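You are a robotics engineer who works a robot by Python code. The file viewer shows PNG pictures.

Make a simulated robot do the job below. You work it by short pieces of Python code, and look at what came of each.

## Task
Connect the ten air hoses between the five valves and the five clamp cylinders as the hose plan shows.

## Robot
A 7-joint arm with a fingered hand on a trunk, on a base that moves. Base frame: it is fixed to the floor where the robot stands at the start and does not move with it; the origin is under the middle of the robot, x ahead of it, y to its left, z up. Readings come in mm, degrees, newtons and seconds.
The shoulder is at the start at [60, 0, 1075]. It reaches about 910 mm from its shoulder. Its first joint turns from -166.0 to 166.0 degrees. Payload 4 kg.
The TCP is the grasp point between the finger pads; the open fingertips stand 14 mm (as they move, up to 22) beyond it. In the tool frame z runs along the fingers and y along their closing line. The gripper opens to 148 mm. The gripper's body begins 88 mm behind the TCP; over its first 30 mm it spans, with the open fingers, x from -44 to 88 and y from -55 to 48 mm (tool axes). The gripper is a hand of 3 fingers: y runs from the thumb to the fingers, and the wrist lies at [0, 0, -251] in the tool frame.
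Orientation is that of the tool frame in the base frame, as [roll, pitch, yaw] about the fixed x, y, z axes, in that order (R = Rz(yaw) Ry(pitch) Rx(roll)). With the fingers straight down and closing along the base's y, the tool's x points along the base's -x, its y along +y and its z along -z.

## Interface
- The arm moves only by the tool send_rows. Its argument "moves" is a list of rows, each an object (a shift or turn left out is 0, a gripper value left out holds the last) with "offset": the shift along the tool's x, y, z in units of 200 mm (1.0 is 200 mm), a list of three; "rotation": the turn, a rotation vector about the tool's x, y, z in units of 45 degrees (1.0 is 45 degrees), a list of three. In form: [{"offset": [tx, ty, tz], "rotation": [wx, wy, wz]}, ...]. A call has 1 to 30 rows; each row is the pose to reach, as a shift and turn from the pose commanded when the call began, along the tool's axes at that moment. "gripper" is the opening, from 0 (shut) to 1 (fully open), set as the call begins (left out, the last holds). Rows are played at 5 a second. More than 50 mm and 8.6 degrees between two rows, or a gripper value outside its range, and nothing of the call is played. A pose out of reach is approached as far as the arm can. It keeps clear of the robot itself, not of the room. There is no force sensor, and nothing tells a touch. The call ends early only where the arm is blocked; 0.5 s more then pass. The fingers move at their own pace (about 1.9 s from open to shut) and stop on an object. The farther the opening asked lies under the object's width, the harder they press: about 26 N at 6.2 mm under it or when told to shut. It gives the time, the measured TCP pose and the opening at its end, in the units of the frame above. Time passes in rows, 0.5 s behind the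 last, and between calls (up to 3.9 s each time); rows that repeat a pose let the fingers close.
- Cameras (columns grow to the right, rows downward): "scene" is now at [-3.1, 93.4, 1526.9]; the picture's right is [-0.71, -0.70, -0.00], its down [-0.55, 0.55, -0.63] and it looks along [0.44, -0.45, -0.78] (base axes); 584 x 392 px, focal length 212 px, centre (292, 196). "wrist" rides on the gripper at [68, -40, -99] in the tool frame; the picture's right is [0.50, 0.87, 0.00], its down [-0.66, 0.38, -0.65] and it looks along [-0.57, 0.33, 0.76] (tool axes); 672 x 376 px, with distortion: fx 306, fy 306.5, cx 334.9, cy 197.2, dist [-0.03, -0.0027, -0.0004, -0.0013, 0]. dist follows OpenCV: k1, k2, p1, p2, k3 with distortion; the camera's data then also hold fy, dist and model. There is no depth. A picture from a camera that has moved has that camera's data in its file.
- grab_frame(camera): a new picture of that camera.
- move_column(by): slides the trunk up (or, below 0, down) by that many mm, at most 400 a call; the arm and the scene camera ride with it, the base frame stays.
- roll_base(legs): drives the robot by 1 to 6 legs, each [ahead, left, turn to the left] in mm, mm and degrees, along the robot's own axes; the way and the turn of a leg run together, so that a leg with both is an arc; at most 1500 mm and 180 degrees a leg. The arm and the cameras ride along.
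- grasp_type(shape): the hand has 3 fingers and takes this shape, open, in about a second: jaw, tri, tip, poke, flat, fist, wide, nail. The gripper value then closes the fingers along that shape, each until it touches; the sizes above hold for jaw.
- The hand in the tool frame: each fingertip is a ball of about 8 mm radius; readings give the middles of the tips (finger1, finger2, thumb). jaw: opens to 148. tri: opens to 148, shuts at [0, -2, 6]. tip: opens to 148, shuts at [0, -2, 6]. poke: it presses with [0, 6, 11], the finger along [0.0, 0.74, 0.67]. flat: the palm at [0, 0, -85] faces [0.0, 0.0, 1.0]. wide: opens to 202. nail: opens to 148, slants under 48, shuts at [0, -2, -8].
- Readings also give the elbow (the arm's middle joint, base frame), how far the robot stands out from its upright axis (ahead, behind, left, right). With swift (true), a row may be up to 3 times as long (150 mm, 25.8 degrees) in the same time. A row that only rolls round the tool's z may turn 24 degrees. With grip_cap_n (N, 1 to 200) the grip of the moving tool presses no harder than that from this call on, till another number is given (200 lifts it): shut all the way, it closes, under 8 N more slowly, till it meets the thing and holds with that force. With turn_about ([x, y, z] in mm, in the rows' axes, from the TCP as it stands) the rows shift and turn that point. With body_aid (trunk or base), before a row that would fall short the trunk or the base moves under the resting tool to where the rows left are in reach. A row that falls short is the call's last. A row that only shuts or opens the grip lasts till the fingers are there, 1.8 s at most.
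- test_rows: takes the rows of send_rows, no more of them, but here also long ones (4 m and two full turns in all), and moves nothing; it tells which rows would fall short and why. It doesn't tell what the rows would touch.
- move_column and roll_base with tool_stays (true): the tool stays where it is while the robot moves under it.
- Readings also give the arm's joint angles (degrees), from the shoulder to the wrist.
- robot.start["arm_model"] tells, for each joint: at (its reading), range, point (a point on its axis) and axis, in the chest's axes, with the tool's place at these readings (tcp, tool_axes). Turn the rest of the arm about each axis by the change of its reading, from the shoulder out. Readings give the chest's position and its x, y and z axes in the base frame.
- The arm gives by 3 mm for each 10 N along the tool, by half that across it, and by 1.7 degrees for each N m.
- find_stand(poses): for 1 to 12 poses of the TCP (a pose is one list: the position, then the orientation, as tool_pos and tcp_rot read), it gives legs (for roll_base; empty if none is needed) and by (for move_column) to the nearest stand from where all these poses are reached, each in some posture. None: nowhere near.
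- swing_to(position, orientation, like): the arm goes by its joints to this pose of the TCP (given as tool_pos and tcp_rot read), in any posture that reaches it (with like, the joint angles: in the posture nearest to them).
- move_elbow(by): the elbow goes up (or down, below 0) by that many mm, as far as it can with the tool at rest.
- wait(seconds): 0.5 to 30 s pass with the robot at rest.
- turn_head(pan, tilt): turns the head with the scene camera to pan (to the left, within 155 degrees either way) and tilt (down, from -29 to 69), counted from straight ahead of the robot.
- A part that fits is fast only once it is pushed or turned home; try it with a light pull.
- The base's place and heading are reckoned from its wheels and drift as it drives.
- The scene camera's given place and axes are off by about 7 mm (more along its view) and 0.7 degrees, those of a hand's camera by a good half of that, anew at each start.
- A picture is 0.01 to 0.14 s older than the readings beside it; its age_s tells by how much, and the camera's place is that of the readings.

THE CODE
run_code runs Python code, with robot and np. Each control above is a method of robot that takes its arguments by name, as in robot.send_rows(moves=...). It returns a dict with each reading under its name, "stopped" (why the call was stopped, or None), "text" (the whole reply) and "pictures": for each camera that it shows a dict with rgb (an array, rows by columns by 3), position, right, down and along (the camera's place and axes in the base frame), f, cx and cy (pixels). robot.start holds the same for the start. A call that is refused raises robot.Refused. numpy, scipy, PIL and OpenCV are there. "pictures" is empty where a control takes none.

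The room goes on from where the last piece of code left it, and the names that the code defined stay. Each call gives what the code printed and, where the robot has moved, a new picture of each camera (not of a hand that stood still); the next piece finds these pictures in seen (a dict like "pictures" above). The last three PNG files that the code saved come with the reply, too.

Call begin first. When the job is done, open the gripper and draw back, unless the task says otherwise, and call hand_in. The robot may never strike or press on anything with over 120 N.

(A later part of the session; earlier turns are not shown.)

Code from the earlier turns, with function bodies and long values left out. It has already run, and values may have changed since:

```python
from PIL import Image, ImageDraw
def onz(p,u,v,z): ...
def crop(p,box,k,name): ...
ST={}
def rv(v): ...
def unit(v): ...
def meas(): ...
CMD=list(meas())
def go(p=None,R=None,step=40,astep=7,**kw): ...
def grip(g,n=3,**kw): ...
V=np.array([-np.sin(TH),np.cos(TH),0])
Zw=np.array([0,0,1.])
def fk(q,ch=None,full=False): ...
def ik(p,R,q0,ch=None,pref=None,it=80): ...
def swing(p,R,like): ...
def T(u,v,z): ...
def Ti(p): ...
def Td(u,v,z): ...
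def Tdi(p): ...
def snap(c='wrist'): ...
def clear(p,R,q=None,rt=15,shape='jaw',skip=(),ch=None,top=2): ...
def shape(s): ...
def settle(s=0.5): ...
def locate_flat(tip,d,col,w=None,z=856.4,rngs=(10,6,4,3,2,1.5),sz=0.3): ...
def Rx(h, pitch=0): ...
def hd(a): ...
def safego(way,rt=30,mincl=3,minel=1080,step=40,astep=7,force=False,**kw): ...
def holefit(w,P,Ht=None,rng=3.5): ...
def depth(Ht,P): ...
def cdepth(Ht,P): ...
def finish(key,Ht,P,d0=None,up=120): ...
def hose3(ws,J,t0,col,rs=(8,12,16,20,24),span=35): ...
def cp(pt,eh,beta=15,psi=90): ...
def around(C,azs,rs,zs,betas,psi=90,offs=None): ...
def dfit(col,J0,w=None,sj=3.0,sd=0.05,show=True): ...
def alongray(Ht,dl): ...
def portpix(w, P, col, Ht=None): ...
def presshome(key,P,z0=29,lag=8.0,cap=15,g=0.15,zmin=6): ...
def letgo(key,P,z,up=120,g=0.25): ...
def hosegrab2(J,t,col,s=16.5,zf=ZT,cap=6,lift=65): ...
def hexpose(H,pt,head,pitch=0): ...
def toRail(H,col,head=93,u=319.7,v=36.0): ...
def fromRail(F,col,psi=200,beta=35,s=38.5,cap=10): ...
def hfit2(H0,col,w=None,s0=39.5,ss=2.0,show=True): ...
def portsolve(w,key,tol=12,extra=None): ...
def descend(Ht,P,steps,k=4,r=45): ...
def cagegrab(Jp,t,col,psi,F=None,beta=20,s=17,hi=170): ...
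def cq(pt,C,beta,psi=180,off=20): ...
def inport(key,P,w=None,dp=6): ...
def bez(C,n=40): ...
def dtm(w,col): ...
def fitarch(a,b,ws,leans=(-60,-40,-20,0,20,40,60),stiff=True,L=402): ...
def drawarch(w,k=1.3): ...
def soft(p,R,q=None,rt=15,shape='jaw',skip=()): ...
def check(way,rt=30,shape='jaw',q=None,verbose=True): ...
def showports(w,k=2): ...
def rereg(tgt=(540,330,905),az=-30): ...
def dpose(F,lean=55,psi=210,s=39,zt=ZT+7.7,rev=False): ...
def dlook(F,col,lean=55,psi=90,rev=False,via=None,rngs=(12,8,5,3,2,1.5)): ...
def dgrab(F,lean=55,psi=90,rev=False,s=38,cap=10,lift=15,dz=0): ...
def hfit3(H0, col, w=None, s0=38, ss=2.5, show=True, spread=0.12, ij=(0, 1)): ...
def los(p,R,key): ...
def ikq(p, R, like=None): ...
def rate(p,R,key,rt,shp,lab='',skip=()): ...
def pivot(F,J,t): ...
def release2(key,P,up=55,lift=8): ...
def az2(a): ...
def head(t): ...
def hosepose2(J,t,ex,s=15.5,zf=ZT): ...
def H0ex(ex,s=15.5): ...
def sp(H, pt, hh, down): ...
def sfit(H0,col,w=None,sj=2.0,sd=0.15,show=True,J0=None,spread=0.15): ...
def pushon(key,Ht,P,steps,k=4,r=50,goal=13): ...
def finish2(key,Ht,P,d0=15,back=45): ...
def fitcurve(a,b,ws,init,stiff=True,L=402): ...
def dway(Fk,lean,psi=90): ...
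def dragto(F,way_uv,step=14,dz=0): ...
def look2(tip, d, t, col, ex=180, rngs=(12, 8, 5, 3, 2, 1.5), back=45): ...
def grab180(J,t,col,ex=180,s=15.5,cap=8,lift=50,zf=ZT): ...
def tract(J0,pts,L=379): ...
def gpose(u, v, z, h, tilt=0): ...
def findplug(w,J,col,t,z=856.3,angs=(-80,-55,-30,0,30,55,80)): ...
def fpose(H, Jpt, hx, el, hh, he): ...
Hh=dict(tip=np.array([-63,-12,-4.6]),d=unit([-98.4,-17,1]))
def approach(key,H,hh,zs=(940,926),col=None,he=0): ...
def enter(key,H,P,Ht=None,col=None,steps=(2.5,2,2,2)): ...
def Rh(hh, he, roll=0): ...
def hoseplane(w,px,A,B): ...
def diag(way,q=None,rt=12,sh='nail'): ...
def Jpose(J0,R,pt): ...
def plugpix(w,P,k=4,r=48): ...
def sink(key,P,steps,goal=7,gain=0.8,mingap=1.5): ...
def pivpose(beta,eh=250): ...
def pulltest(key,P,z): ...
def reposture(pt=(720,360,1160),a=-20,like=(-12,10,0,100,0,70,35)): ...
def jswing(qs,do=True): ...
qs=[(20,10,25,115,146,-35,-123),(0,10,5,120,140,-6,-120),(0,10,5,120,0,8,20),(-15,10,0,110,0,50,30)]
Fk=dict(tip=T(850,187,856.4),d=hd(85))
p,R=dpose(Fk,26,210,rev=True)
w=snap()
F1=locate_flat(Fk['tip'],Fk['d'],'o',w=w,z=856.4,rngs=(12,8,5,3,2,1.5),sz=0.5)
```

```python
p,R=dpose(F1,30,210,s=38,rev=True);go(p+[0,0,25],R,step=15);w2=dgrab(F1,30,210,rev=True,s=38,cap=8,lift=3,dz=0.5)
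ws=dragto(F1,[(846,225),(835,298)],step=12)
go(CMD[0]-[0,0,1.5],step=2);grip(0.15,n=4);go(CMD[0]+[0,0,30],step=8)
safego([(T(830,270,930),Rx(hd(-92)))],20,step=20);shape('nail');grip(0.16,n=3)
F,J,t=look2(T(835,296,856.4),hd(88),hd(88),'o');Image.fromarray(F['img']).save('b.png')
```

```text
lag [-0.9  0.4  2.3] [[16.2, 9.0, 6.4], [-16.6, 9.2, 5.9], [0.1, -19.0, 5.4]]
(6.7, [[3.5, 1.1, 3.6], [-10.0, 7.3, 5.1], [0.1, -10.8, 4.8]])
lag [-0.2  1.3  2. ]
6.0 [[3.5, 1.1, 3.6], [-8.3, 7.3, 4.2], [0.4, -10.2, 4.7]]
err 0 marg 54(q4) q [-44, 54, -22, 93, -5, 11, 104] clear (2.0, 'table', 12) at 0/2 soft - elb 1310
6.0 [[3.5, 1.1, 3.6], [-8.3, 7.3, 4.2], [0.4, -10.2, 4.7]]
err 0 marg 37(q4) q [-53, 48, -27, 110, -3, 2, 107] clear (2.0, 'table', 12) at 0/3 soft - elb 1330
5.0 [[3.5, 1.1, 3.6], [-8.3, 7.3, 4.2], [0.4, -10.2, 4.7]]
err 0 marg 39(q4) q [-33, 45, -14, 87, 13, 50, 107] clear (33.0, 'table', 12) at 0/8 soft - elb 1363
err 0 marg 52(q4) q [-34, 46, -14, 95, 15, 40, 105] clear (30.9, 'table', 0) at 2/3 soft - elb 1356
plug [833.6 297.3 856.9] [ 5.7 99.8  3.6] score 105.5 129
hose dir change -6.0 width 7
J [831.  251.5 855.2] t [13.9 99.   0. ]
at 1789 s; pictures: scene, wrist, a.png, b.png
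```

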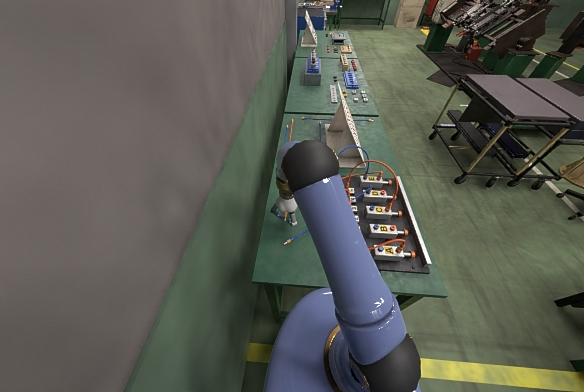

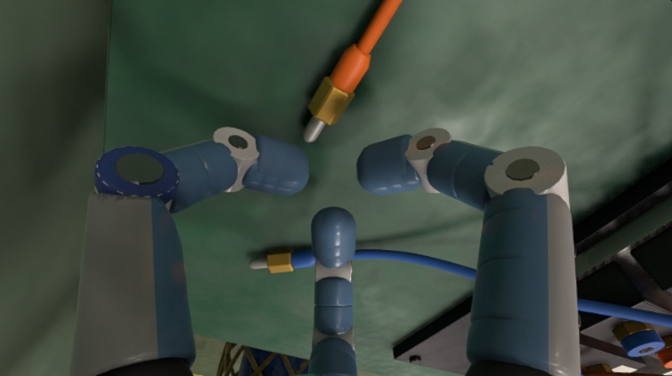

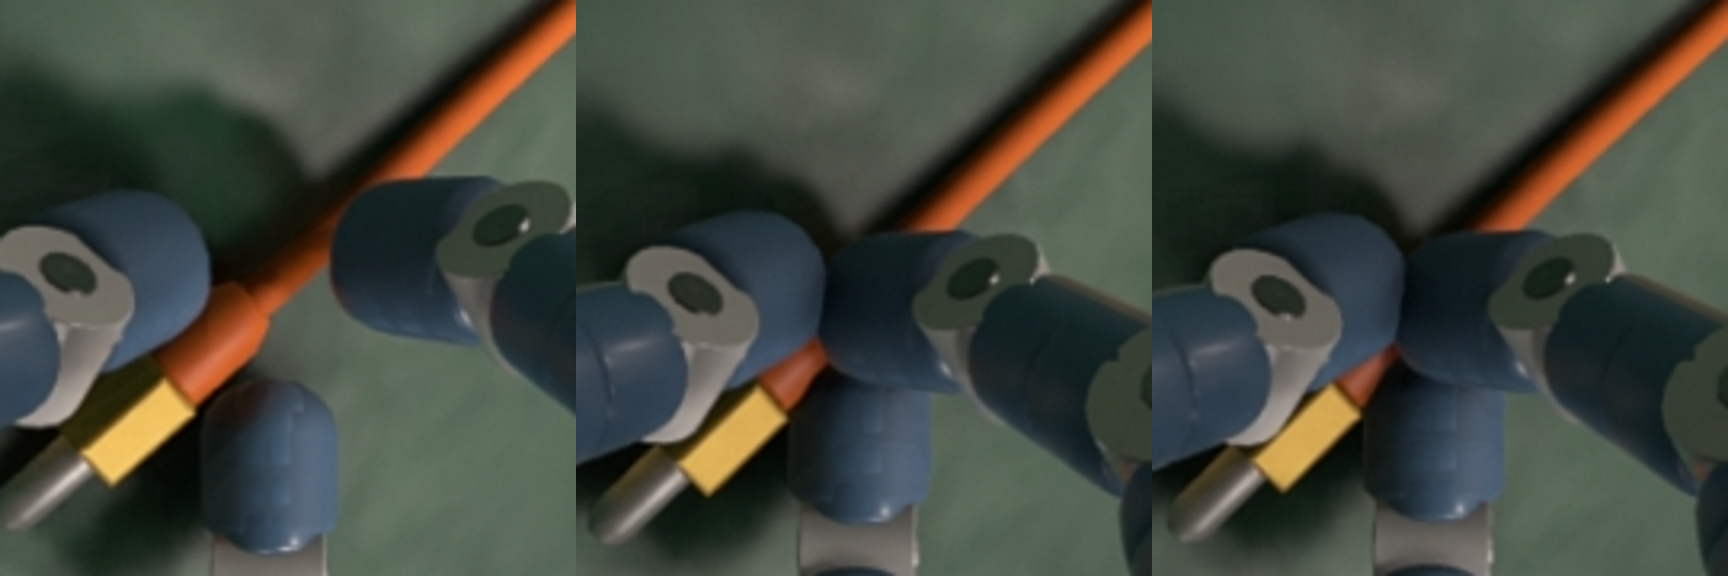

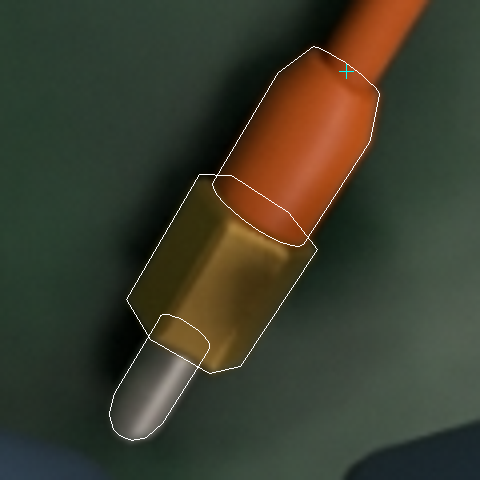

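```python
w=F['w'];print('blue tip',Ti(onz(w,250,263,856)),Ti(onz(w,310,259,856)))
for pts in ([(829,235),(745,300),(680,420),(650,505),(760,505),(858,468)],[(829,235),(720,290),(660,400),(640,505),(760,505),(862,468)]):
    for o in tract((815,-143),pts,L=372): print(o)
    print()
```

```text
blue tip [827.3 404.4 855.1] [793.1 380.6 855.1]
((745, 300), array([810., -66.]), 100)
((680, 420), array([780.,  62.]), 106)
((650, 505), array([755., 148.]), 106)
((760, 505), array([758., 133.]), 90)
((858, 468), array([755., 110.]), 74)

((720, 290), array([808., -72.]), 104)
((660, 400), array([774.,  46.]), 108)
((640, 505), array([743., 148.]), 106)
((760, 505), array([746., 133.]), 88)
((862, 468), array([743., 115.]), 71)
at 1789 s; pictures: none, as the robot has not moved
```

```python
t=unit(F['d']*[1,1,0]);w2=grab180(J,t,'o',s=17,lift=70)
way=[gpose(725,285,945,103,8),gpose(662,400,945,108,15),gpose(642,503,935,106,32),gpose(760,503,905,88,15),gpose(862,468,875,71,0)]
safego(way,12,step=14,astep=4);print(ST['finger_gap']);w0=snap()
if ST['finger_gap']>2:
    go(gpose(862,468,856.5,71,0)[0],step=5);grip(0.16,n=4);go(CMD[0]+[0,0,25],step=7);settle();w1=snap();go(CMD[0]+[0,0,70],step=15)
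    safego([(T(790,290,960),Rx(hd(-107))),(T(748,128,895),Rx(hd(-107)))],20,step=30);settle();w=snap();s=snap('scene')
    crop(s,(240,140,440,300),5,'a.png');F,J,t=findplug(w,T(745,110,856.3),'o',hd(-107));Image.fromarray(F['img']).save('b.png')
```

```text
err 0 marg 57(q4) q [-31, 56, -14, 78, 15, 48, 105] clear (19.2, 'table', 0) at 2/3 soft - elb 1309
closed 5.4 [[10.8, 6.0, -8.1], [-8.5, 5.9, -8.4], [-0.4, -11.2, -8.0]]
gap 4.5 [[10.1, 5.2, -6.6], [-8.5, 5.9, -8.4], [-0.4, -11.2, -8.0]]
err 0 marg 16(q4) q [-54, 34, -15, 125, 21, 23, 130] clear (19.5, 'table', 0) at 25/26 soft - elb 1346
4.4
err 0 marg 25(q4) q [-20, 69, -21, 46, 21, 68, 111] clear (45.5, 'table', 0) at 15/16 soft - elb 1236
hose dir change 2.5 width 18
plug [752.2  59.1 856.5] [-20.7 -97.8   1.1] score 59.6 J [761.7 104.1 856. ] t [-25.  -96.8   0. ]
at 1817 s; pictures: scene, wrist, a.png, b.png
```

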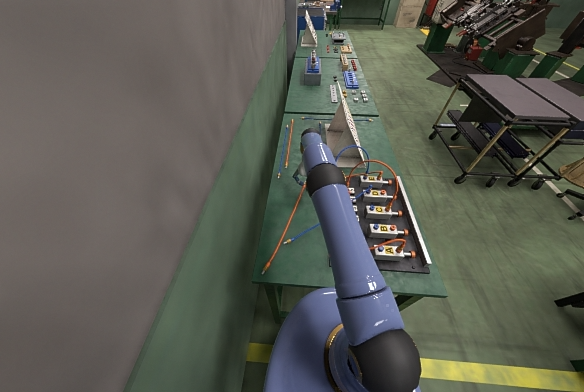

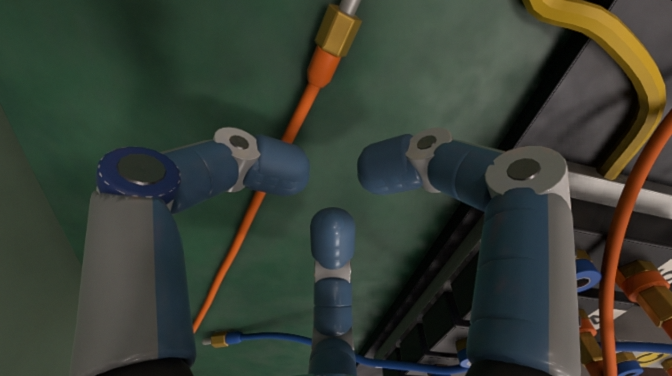

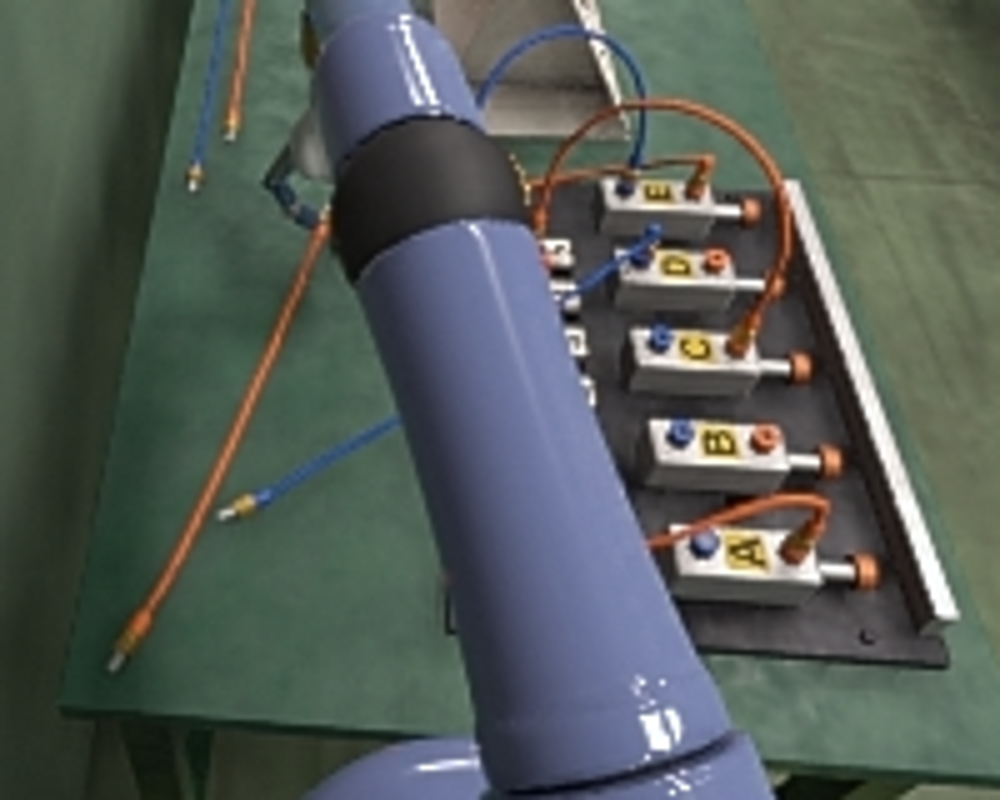

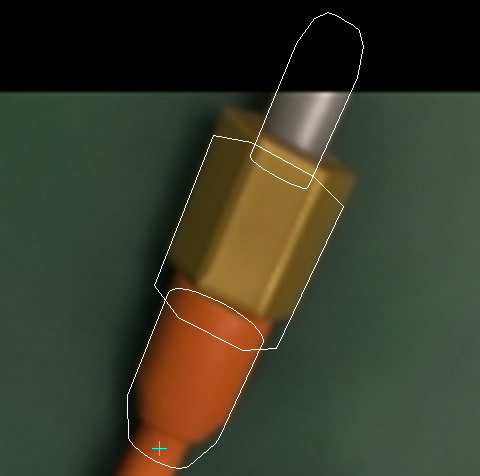

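```python
safego([(T(764,118,882),Rx(hd(-106)))],20,step=15);settle();w=snap()
F,J,t=findplug(w,J+3*F['d'],'o',t,angs=(0,));Image.fromarray(F['img']).save('b.png')
c,R=hosepose2(J,t,180,s=15)
rot=[(c+[0,0,70]+Td(10,60,0),Rx(hd(a))) for a in (-90,-30,30,head(t)+180)]
carry=[(c+[0,0,4],R),(c+[0,0,80],R),fpose(Hh,(720,200,985),78,8,0,75),fpose(Hh,(665,275,1005),84,22,0,45),fpose(Hh,(615,298,1020),88,55,5,18),fpose(Hh,(577,295,1005),90,90,10,0),fpose(Hh,(577,295,946),90,90,10,0)]
q=diag(rot+carry)
```

```text
err 0 marg 35(q4) q [-19, 74, -20, 37, 21, 71, 113] clear (32.5, 'table', 0) at 0/1 soft - elb 1205
hose dir change 0.0 width 19
plug [752.4  58.  855.4] [-21.2 -97.7  -1. ] score 118.2 J [762.1 103.  855.9] t [-25.  -96.8   0. ]
[779. 177. 919.] wr [ 779.  177. 1170.] [-25, 57, -18, 65, 18, 61, 96] err 0 (69.2, 'table', 0) [(88, 'Eb4b', 36), (138, 'Eo4o', 7)]
[779. 177. 919.] wr [ 779.  177. 1170.] [-19, 56, -6, 65, 6, 59, 43] err 0 (69.2, 'table', 0) [(82, 'Eb4b', 21), (121, 'Eo4o', 19)]
[779. 177. 919.] wr [ 779.  177. 1170.] [-12, 56, 7, 65, -7, 60, -11] err 0 (69.2, 'table', 0) [(88, 'Eb4b', 36), (138, 'Eo4o', 19)]
[779. 177. 919.] wr [ 779.  177. 1170.] [-7, 57, 16, 65, -16, 60, -51] err 0 (69.2, 'table', 0) [(86, 'Eb4b', 33), (125, 'Eo4o', 31)]
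[769. 117. 853.] wr [ 769.  117. 1104.] [-9, 78, 16, 33, -17, 70, -57] err 0 (3.2, 'table', 0) [(79, 'Eb4b', 36), (88, 'Eo4o', 31)]
[769. 117. 929.] wr [ 769.  117. 1180.] [-9, 71, 16, 34, -16, 76, -57] err 0 (79.2, 'table', 0) [(71, 'Eb4b', 34), (113, 'Eo4o', 31)]
[724. 218. 982.] wr [ 780.  174. 1223.] [-8, 53, 15, 62, -21, 81, -64] err 0 (77.6, '4b', 27) [(61, 'Eb4b', 31), (113, 'Co5o', 31)]
[ 664.  294. 1008.] wr [ 844.  214. 1164.] [-19, 54, 8, 70, -37, 99, -70] err 0 (83.4, 'wall', 39) [(96, 'Eb4b', 17), (109, 'Ao3o', 13)]
[ 610.  310. 1034.] wr [ 860.  285. 1048.] [-25, 59, 3, 86, -62, 108, -94] err 0 (63.6, '2b', 19) [(77, 'Ao3o', 19), (100, 'Eb4b', 31)]
[ 572.  295. 1023.] wr [ 819.  339. 1026.] [-22, 55, 5, 102, -77, 99, -122] err 0 (57.9, '1b', 19) [(64, 'Ao3o', 19), (69, 'Eb4b', 31)]
[572. 295. 964.] wr [819. 339. 967.] [-23, 64, 5, 97, -77, 98, -117] err 0 (1.2, '1b', 19) [(6, 'Ao3o', 19), (44, 'Eb4b', 31)]
at 1818 s; pictures: scene, wrist, b.png
```

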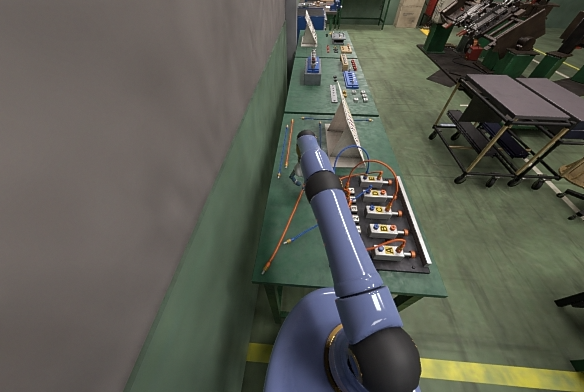

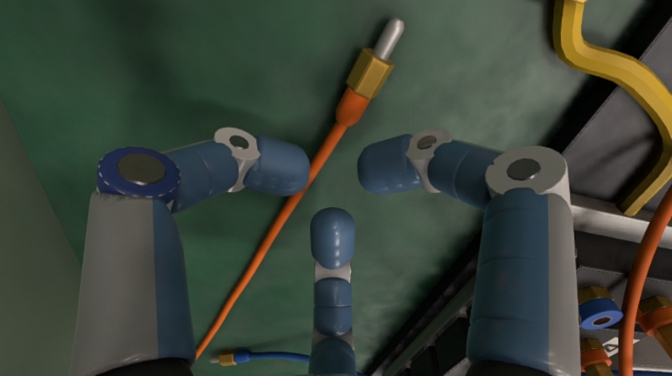

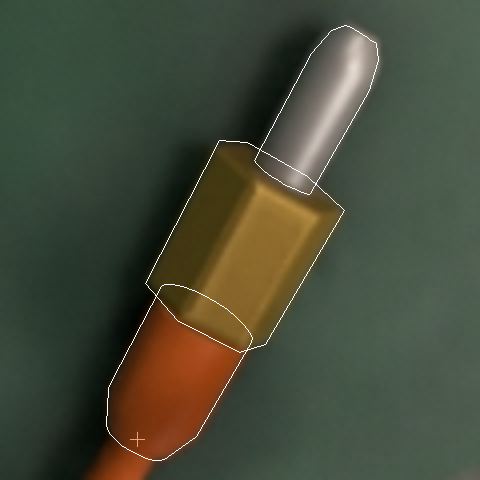

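```python
safego(rot,20,step=25,astep=8)
w2=grab180(J,t,'o',s=15.5,lift=70);H=sfit(H0ex(180,16),'o',w2,sd=0.3);Image.fromarray(H['img']).save('b.png')
for hh in (-5,0,5,10,25,35): p,R=fpose(H,(577,295,945),0,90,hh,0);print(hh,clear(p,R,None,11,'nail',skip=('2o',),top=3))
```

```text
err 0 marg 44(q4) q [-7, 57, 17, 65, -16, 60, -51] clear (41.7, 'table', 0) at 0/39 soft - elb 1235
err 0 marg 32(q4) q [-9, 76, 16, 34, -17, 71, -57] clear (19.2, 'table', 0) at 3/4 soft - elb 1193
closed 6.4 [[9.1, 6.0, -8.1], [-7.8, 5.8, -9.2], [0.4, -10.7, -8.0]]
gap 5.9 [[9.1, 6.0, -8.1], [-7.8, 5.8, -9.2], [0.4, -10.7, -8.0]]
hold tip [-62.4  -8.7  -4.9] J [-16.8  -3.   -4.6] d [-99.2 -12.4  -0.7] world [-37.5 -92.7   0.7] score 84.6 98 sd [0.4 0.1 0.4] gap 5.9
-5 [(2.8, '1b', 19), (3.8, '3o', 29), (8.6, '2b', 21)]
0 [(0.7, '1b', 19), (6.6, '3o', 27), (9.6, 'valves', 19)]
5 [(-0.4, '1b', 19), (8.4, '3o', 27), (9.6, 'valves', 19)]
10 [(-2.0, '1b', 21), (9.6, 'valves', 19), (10.5, '3o', 27)]
25 [(-2.4, '1b', 21), (1.8, '1o', 19), (9.6, 'valves', 19)]
35 [(-4.3, '1o', 19), (0.8, '1b', 21), (9.6, 'valves', 19)]
at 1831 s; pictures: scene, wrist, a.png, b.png
```

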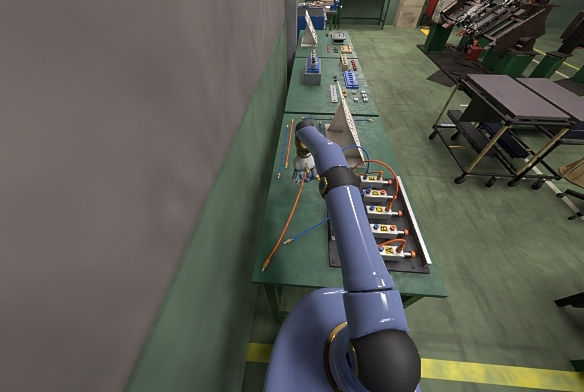

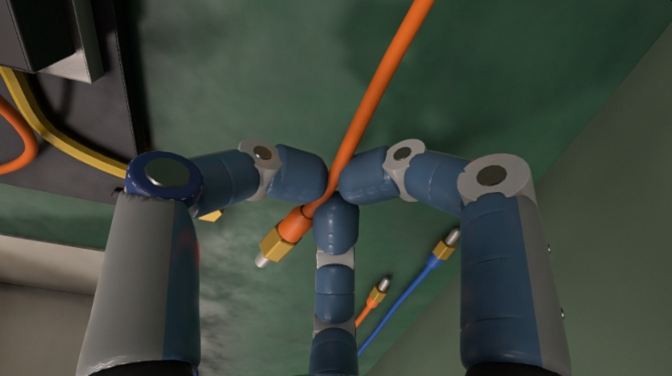

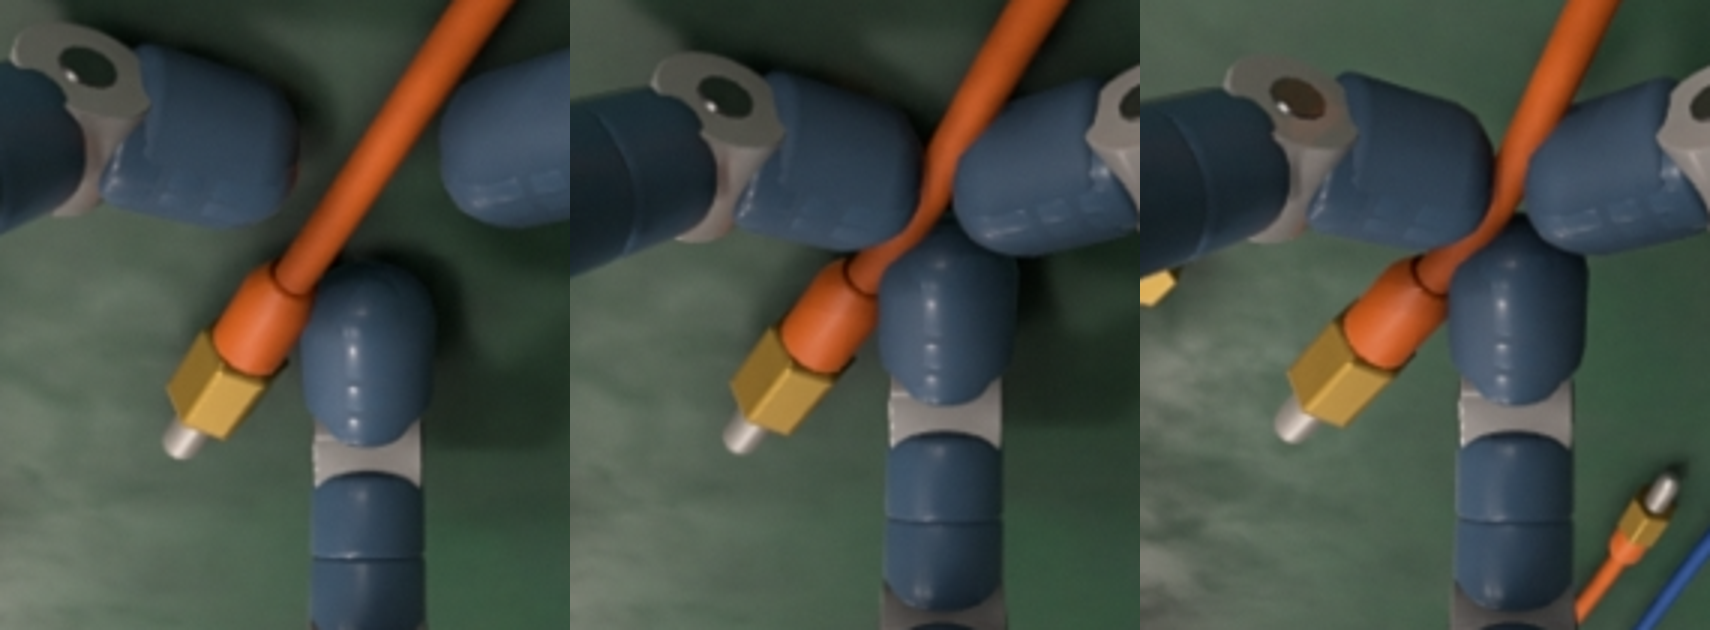

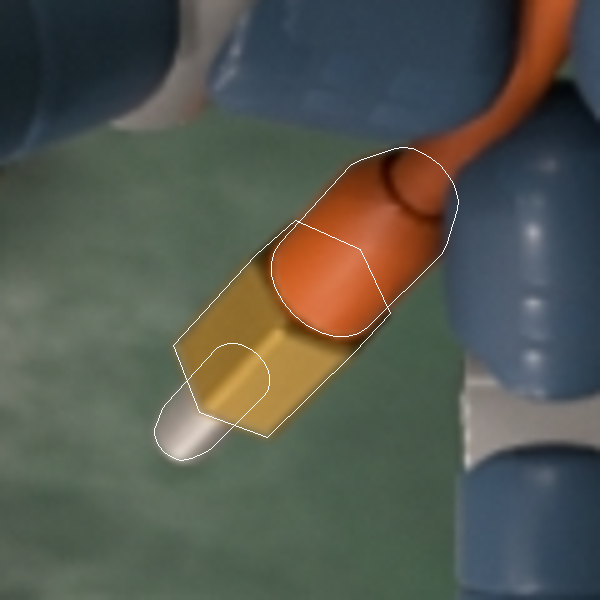

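```python
grip(0,n=2,grip_cap_n=14)
safego([fpose(H,(720,200,985),78,8,0,75),fpose(H,(665,275,1005),84,22,0,45),fpose(H,(615,298,1020),88,55,3,18),fpose(H,(577,295,1005),90,90,2,0)],12,step=12,astep=4);settle(1);H=sfit(H,'o');s=snap('scene')
crop(s,(240,140,440,300),5,'c.png');H,P=approach('2o',H,0,zs=(942,927))
```

```text
err 0 marg 6(q6) q [-22, 59, 4, 93, -72, 104, -122] clear (54.1, '1b', 19) at 29/32 soft - elb 1240
hold tip [-61.9 -10.8  -7.1] J [-16.6  -3.6  -4.4] d [-98.6 -15.6  -5.9] world [  5.   -2.9 -99.8] score 71.7 89 sd [0.5 0.1 0.4] gap 4.9
solve n 4 True d [-4.2  0.1  1. ] rot [ 0.1  0.  -0.1] rms 0.1
err 0 marg 13(q6) q [-26, 64, -3, 89, -68, 102, -125] clear (37.6, '1b', 19) at 0/1 soft - elb 1262
hold tip [-61.6 -10.7  -7.3] J [-16.1  -4.1  -5. ] d [-98.8 -14.4  -4.9] world [  -0.8    0.6 -100. ] score 60.9 79 sd [0.5 0.1 0.4] gap 4.9
solve n 2 True d [-3.   0.  -0.3] rot [-0.2 -0.1 -0.1] rms 0.1
err 0 marg 14(q6) q [-26, 66, -3, 88, -68, 101, -124] clear (22.6, '1b', 19) at 0/1 soft (28, 'Ao3o', 19) elb 1252
hold tip [-61.8 -10.2  -8.7] J [-16.6  -3.5  -4. ] d [-98.4 -14.7 -10.3] world [  5.2  -0.5 -99.9] score 57.7 75 sd [0.6 0.2 0.5] gap 4.9
solve n 2 True d [-4.4  1.   0.2] rot [-0.  -0.   0.1] rms 0.0
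tip-P [ 1.4 -1.5 12.3]
at 1847 s; pictures: scene, wrist, c.png, b.png, a.png
```

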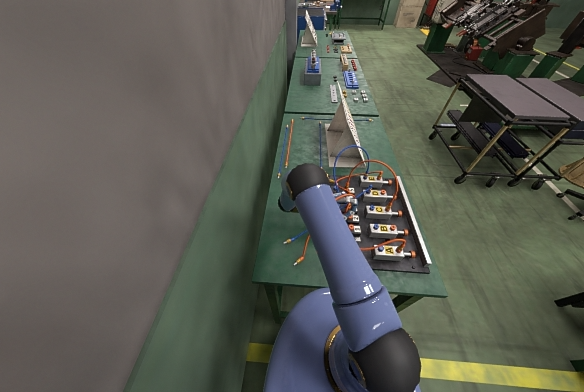

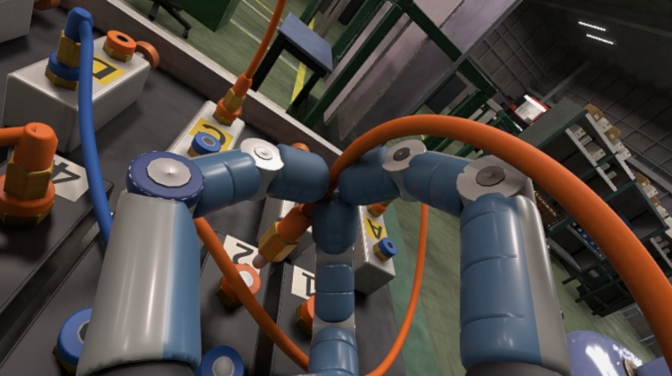

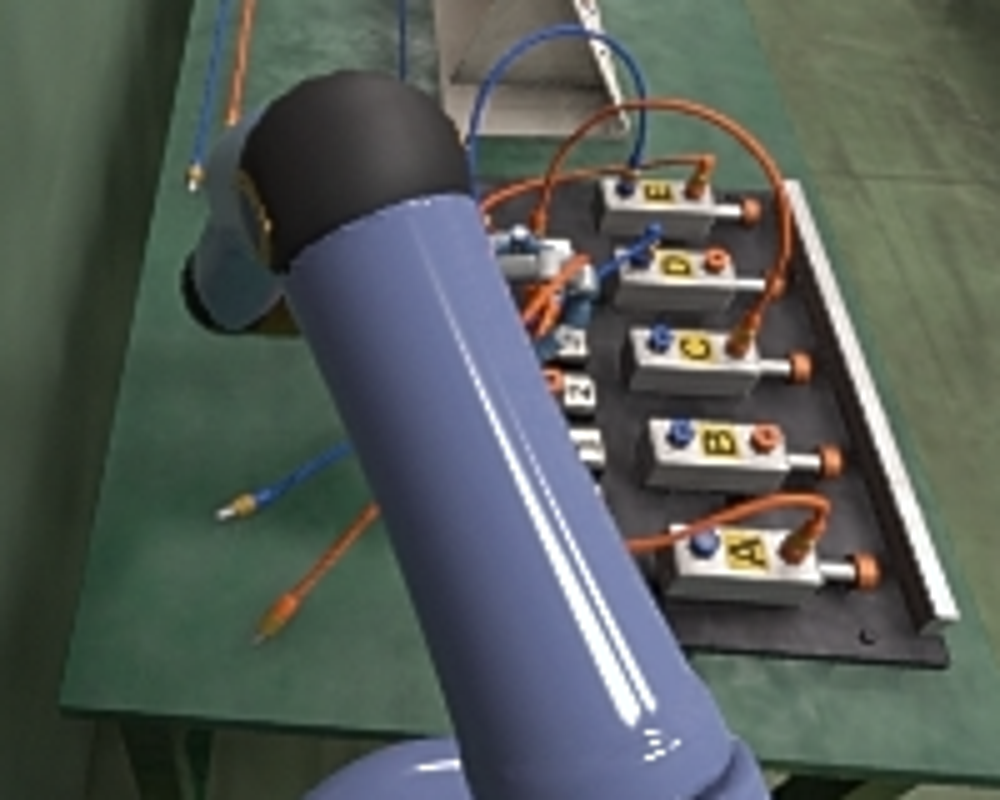

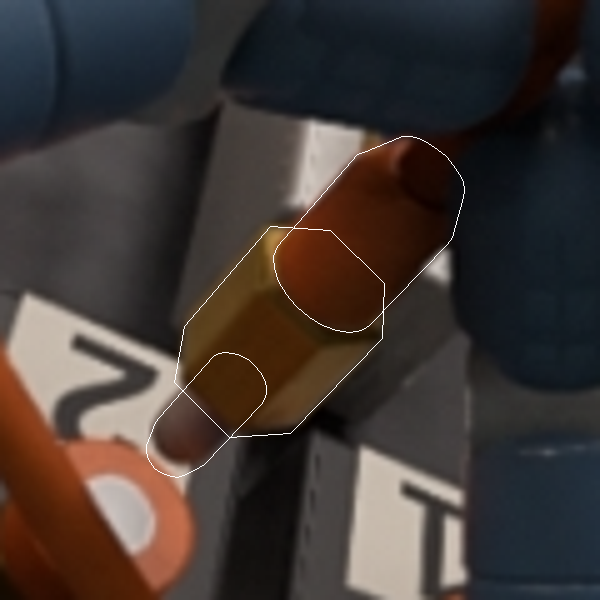

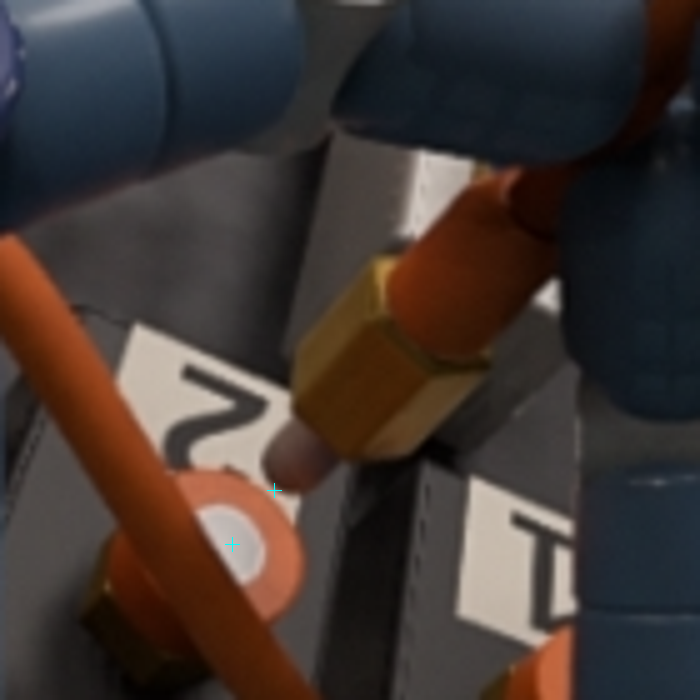

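```python
Ht=dict(tip=np.array([-61.6,-10.7,-7.0]),d=unit([-98.8,-14.6,-5.2]))
Ht,P=enter('2o',H,P,Ht,steps=(2,2,2,2))
```

```text
solve n 2 False d [-2.4  0.5  0.3] rot [0.1 0.  0. ] rms 0.0
P-tip [ 0.6 -0.9 -5.4]
cmd -0.7 meas -1.0 lag [ 0.9 -0.2  0.3] gap 4.9
cmd 1.3 meas 1.5 lag [-0.   0.5 -0.2] gap 4.9
cmd 3.3 meas 2.9 lag [0.1 1.1 0.4] gap 4.9
cmd 5.3 meas 5.0 lag [0.4 0.8 0.3] gap 4.9
at 1853 s; pictures: scene, wrist, a.png
```

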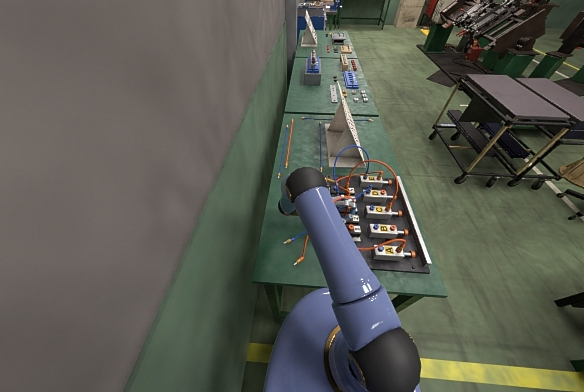

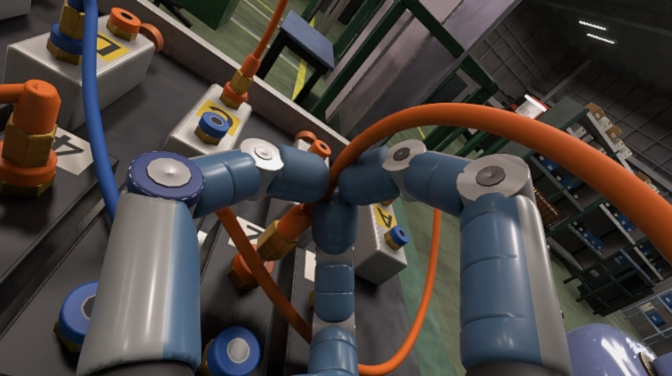

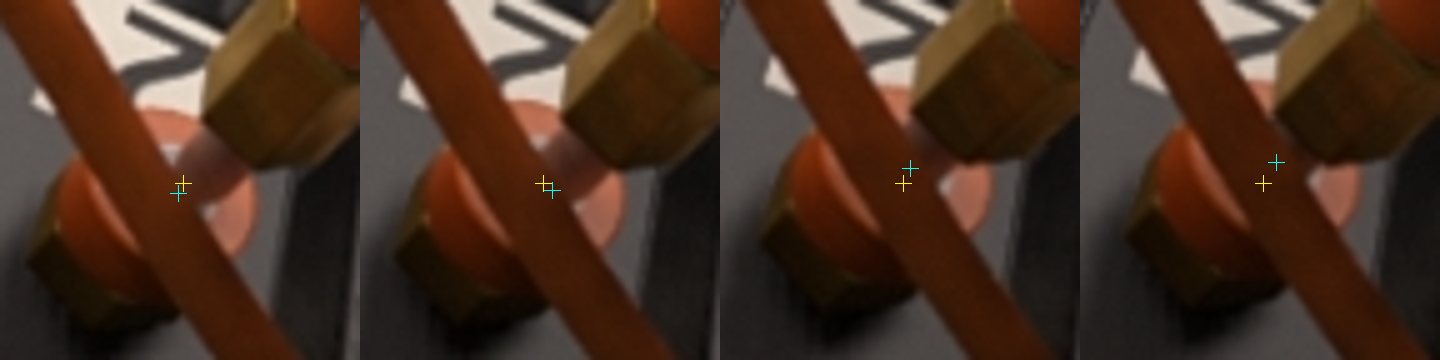

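```python
grip(0,n=2,grip_cap_n=18)
F=pushon('2o',Ht,P,[2,2.5,2.5,2.5]);print(clear(*meas(),None,11,'nail',skip=('2o',),top=3))
```

```text
cmd 7.3 meas 8.2 lag [-0.1 -0.  -0.9] gap 4.8  depth 2.8 lean(top) [ 0.4 -0. ] score 52.9 71
cmd 9.8 meas 8.9 lag [-0.2 -0.4  0.9] gap 4.8  depth 5.2 lean(top) [ 2.9 -0.4] score 52.7 68
cmd 12.3 meas 10.3 lag [-0.2  1.5  2. ] gap 4.8  depth 6.9 lean(top) [ 2.8 -0.1] score 54.0 71
cmd 14.8 meas 12.4 lag [-0.7  0.7  2.4] gap 4.7  depth 7.0 lean(top) [1.9 0.2] score 49.1 65
[(1.4, '1b', 19), (7.1, '3o', 29), (11.7, 'valves', 19)]
at 1857 s; pictures: scene, wrist, a.png
```

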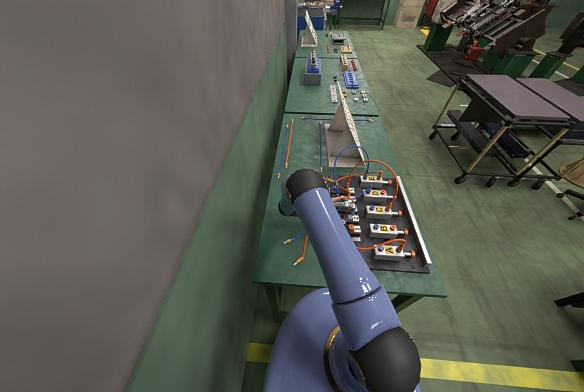

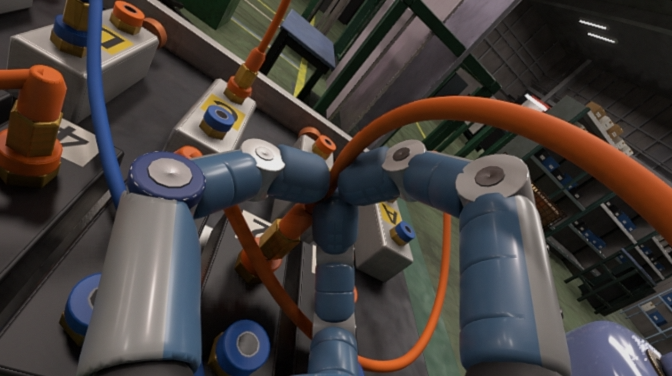

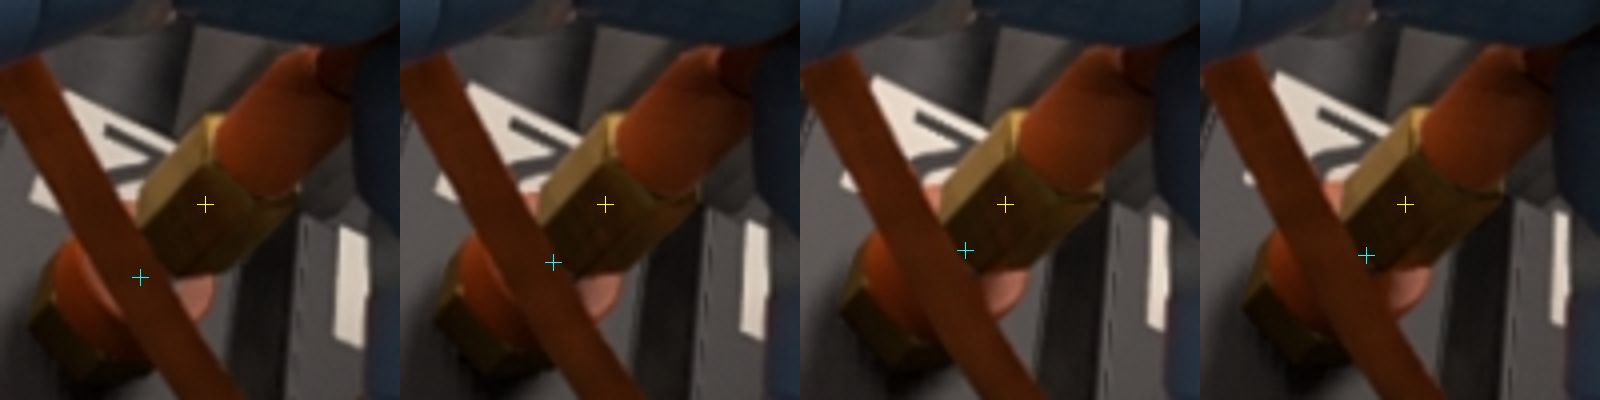

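```python
def turn(axis,deg,ptool):
    X=CMD[0]+CMD[1]@np.array(ptool,float);Rr=rv(np.array(axis)*deg);return (X+Rr@(CMD[0]-X),Rr@CMD[1])
p,R=turn(V,-6,[-10,-3,-5]);print(Tdi(R[:,2]),clear(p-[0,0,6],R,None,11,'nail',skip=('2o',),top=3))
assert R[2,2]<CMD[1][2,2]
Jt=Ht['tip']-46*Ht['d'];go(p,R,step=2,astep=2);d2=CMD[1].T@-Zw;Ht=dict(tip=Jt+46*d2,d=d2)
F=pushon('2o',Ht,P,[2,2,2,2])
```

```text
[-1.  -0.  -0.1] [(-2.4, '1b', 19), (3.7, '3o', 29), (7.2, 'valves', 19)]
cmd 16.9 meas 12.6 lag [0.3 1.1 4.3] gap 4.2  depth 4.8 lean(top) [ 9.4 -2.3] score 44.1 59
cmd 18.9 meas 16.0 lag [0.7 1.  2.9] gap 4.2  depth 7.0 lean(top) [ 9.4 -4. ] score 43.8 57
cmd 20.9 meas 18.3 lag [-1.9  0.8  2.6] gap 4.2  depth 10.3 lean(top) [ 7.2 -2.9] score 38.0 49
cmd 22.9 meas 17.4 lag [-0.6 -0.4  5.5] gap 4.4  depth 7.2 lean(top) [13.3 -5.7] score 36.8 49
at 1860 s; pictures: scene, wrist, a.png
```

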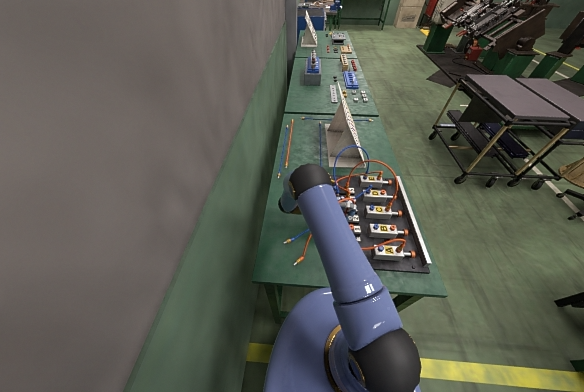

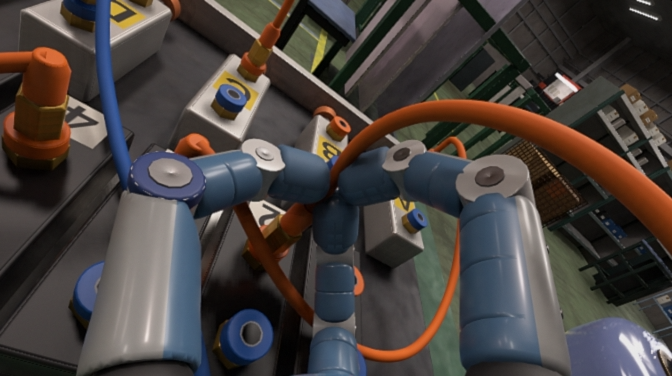

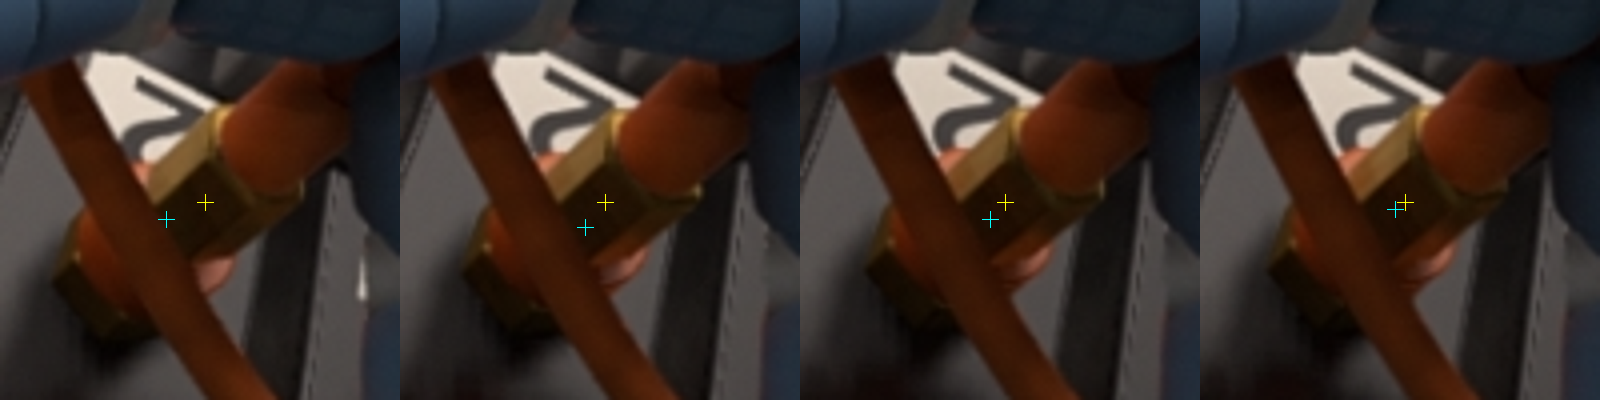

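```python
F=finish2('2o',Ht,P,d0=16,back=24)
```

```text
pull cmd 16.0 meas 15.2 gap 4.4 depth 8.4 lean(top) [ 7.9 -4.2] score 35.4 48
pull cmd 11.0 meas 13.7 gap 4.4 depth 8.8 lean(top) [ 8.7 -4.6] score 42.7 55
pull cmd 16.0 meas 16.2 gap 4.4 depth 9.0 lean(top) [ 9.9 -5. ] score 42.3 55
depth 9.3 lean(top) [ 9.6 -4.1] score 40.6 47
at 1869 s; pictures: scene, wrist, a.png
```

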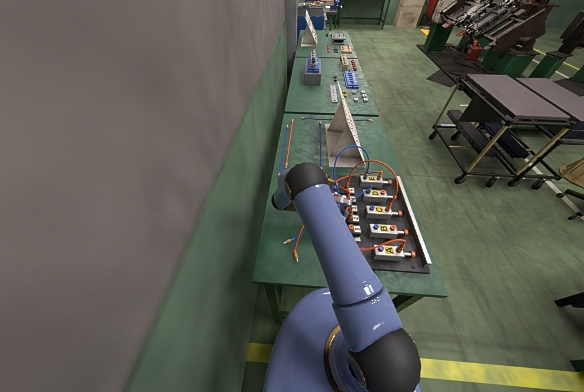

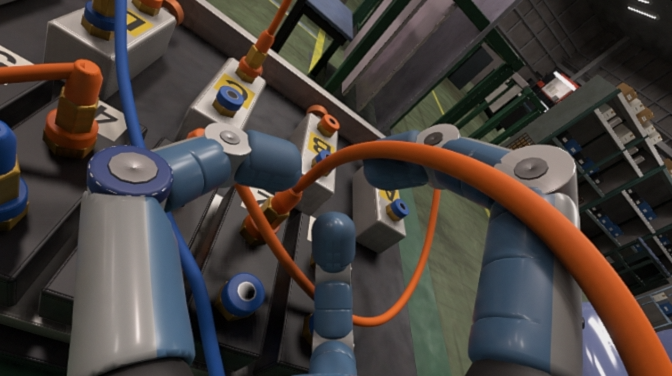

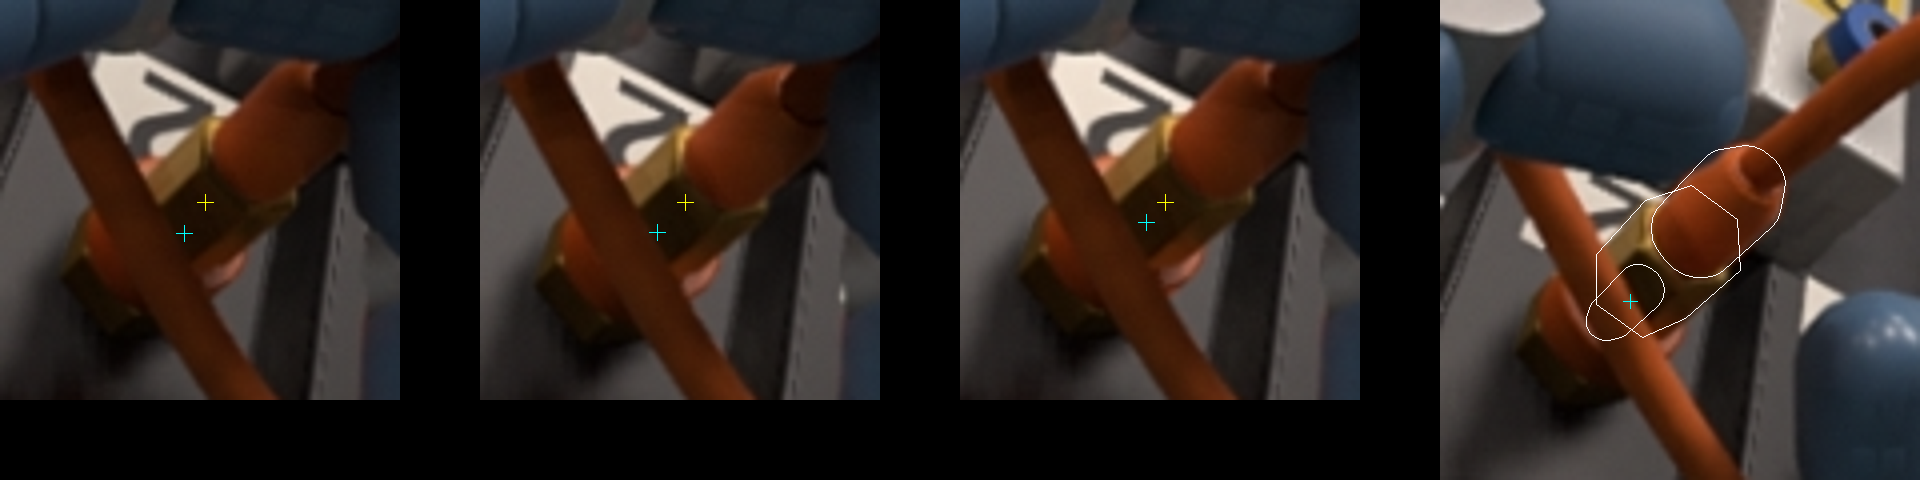

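```python
print(Ti(CMD[0]))
way=[(T(645,292,980),Rh(2,8)),(T(668,262,982),Rh(5,14))]
safego(way,22,step=8,astep=4,minel=1000);w1=snap()
way=[(T(700,235,988),Rh(5,40)),(T(745,225,1000),Rh(0,88))]
safego(way,22,step=10,astep=5,minel=1000);settle();s=snap('scene');crop(s,(240,140,440,300),5,'a.png');print(ST['joint angles']);Image.fromarray(w1['rgb']).save('b.png')
```

```text
[593.6 297.9 975.6]
err 0 marg 15(q6) q [-30, 63, 4, 77, -63, 98, -124] clear (16.4, 'wall', 39) at 4/5 soft (29, 'Ao3o', 17) elb 1260
err 0 marg 19(q6) q [5, 44, 31, 80, -26, 64, -149] clear (16.3, 'wall', 39) at 0/16 soft - elb 1277
[4.4, 43.7, 30.8, 79.6, -25.5, 64.1, -149.0]
at 1876 s; pictures: scene, wrist, a.png, b.png
```

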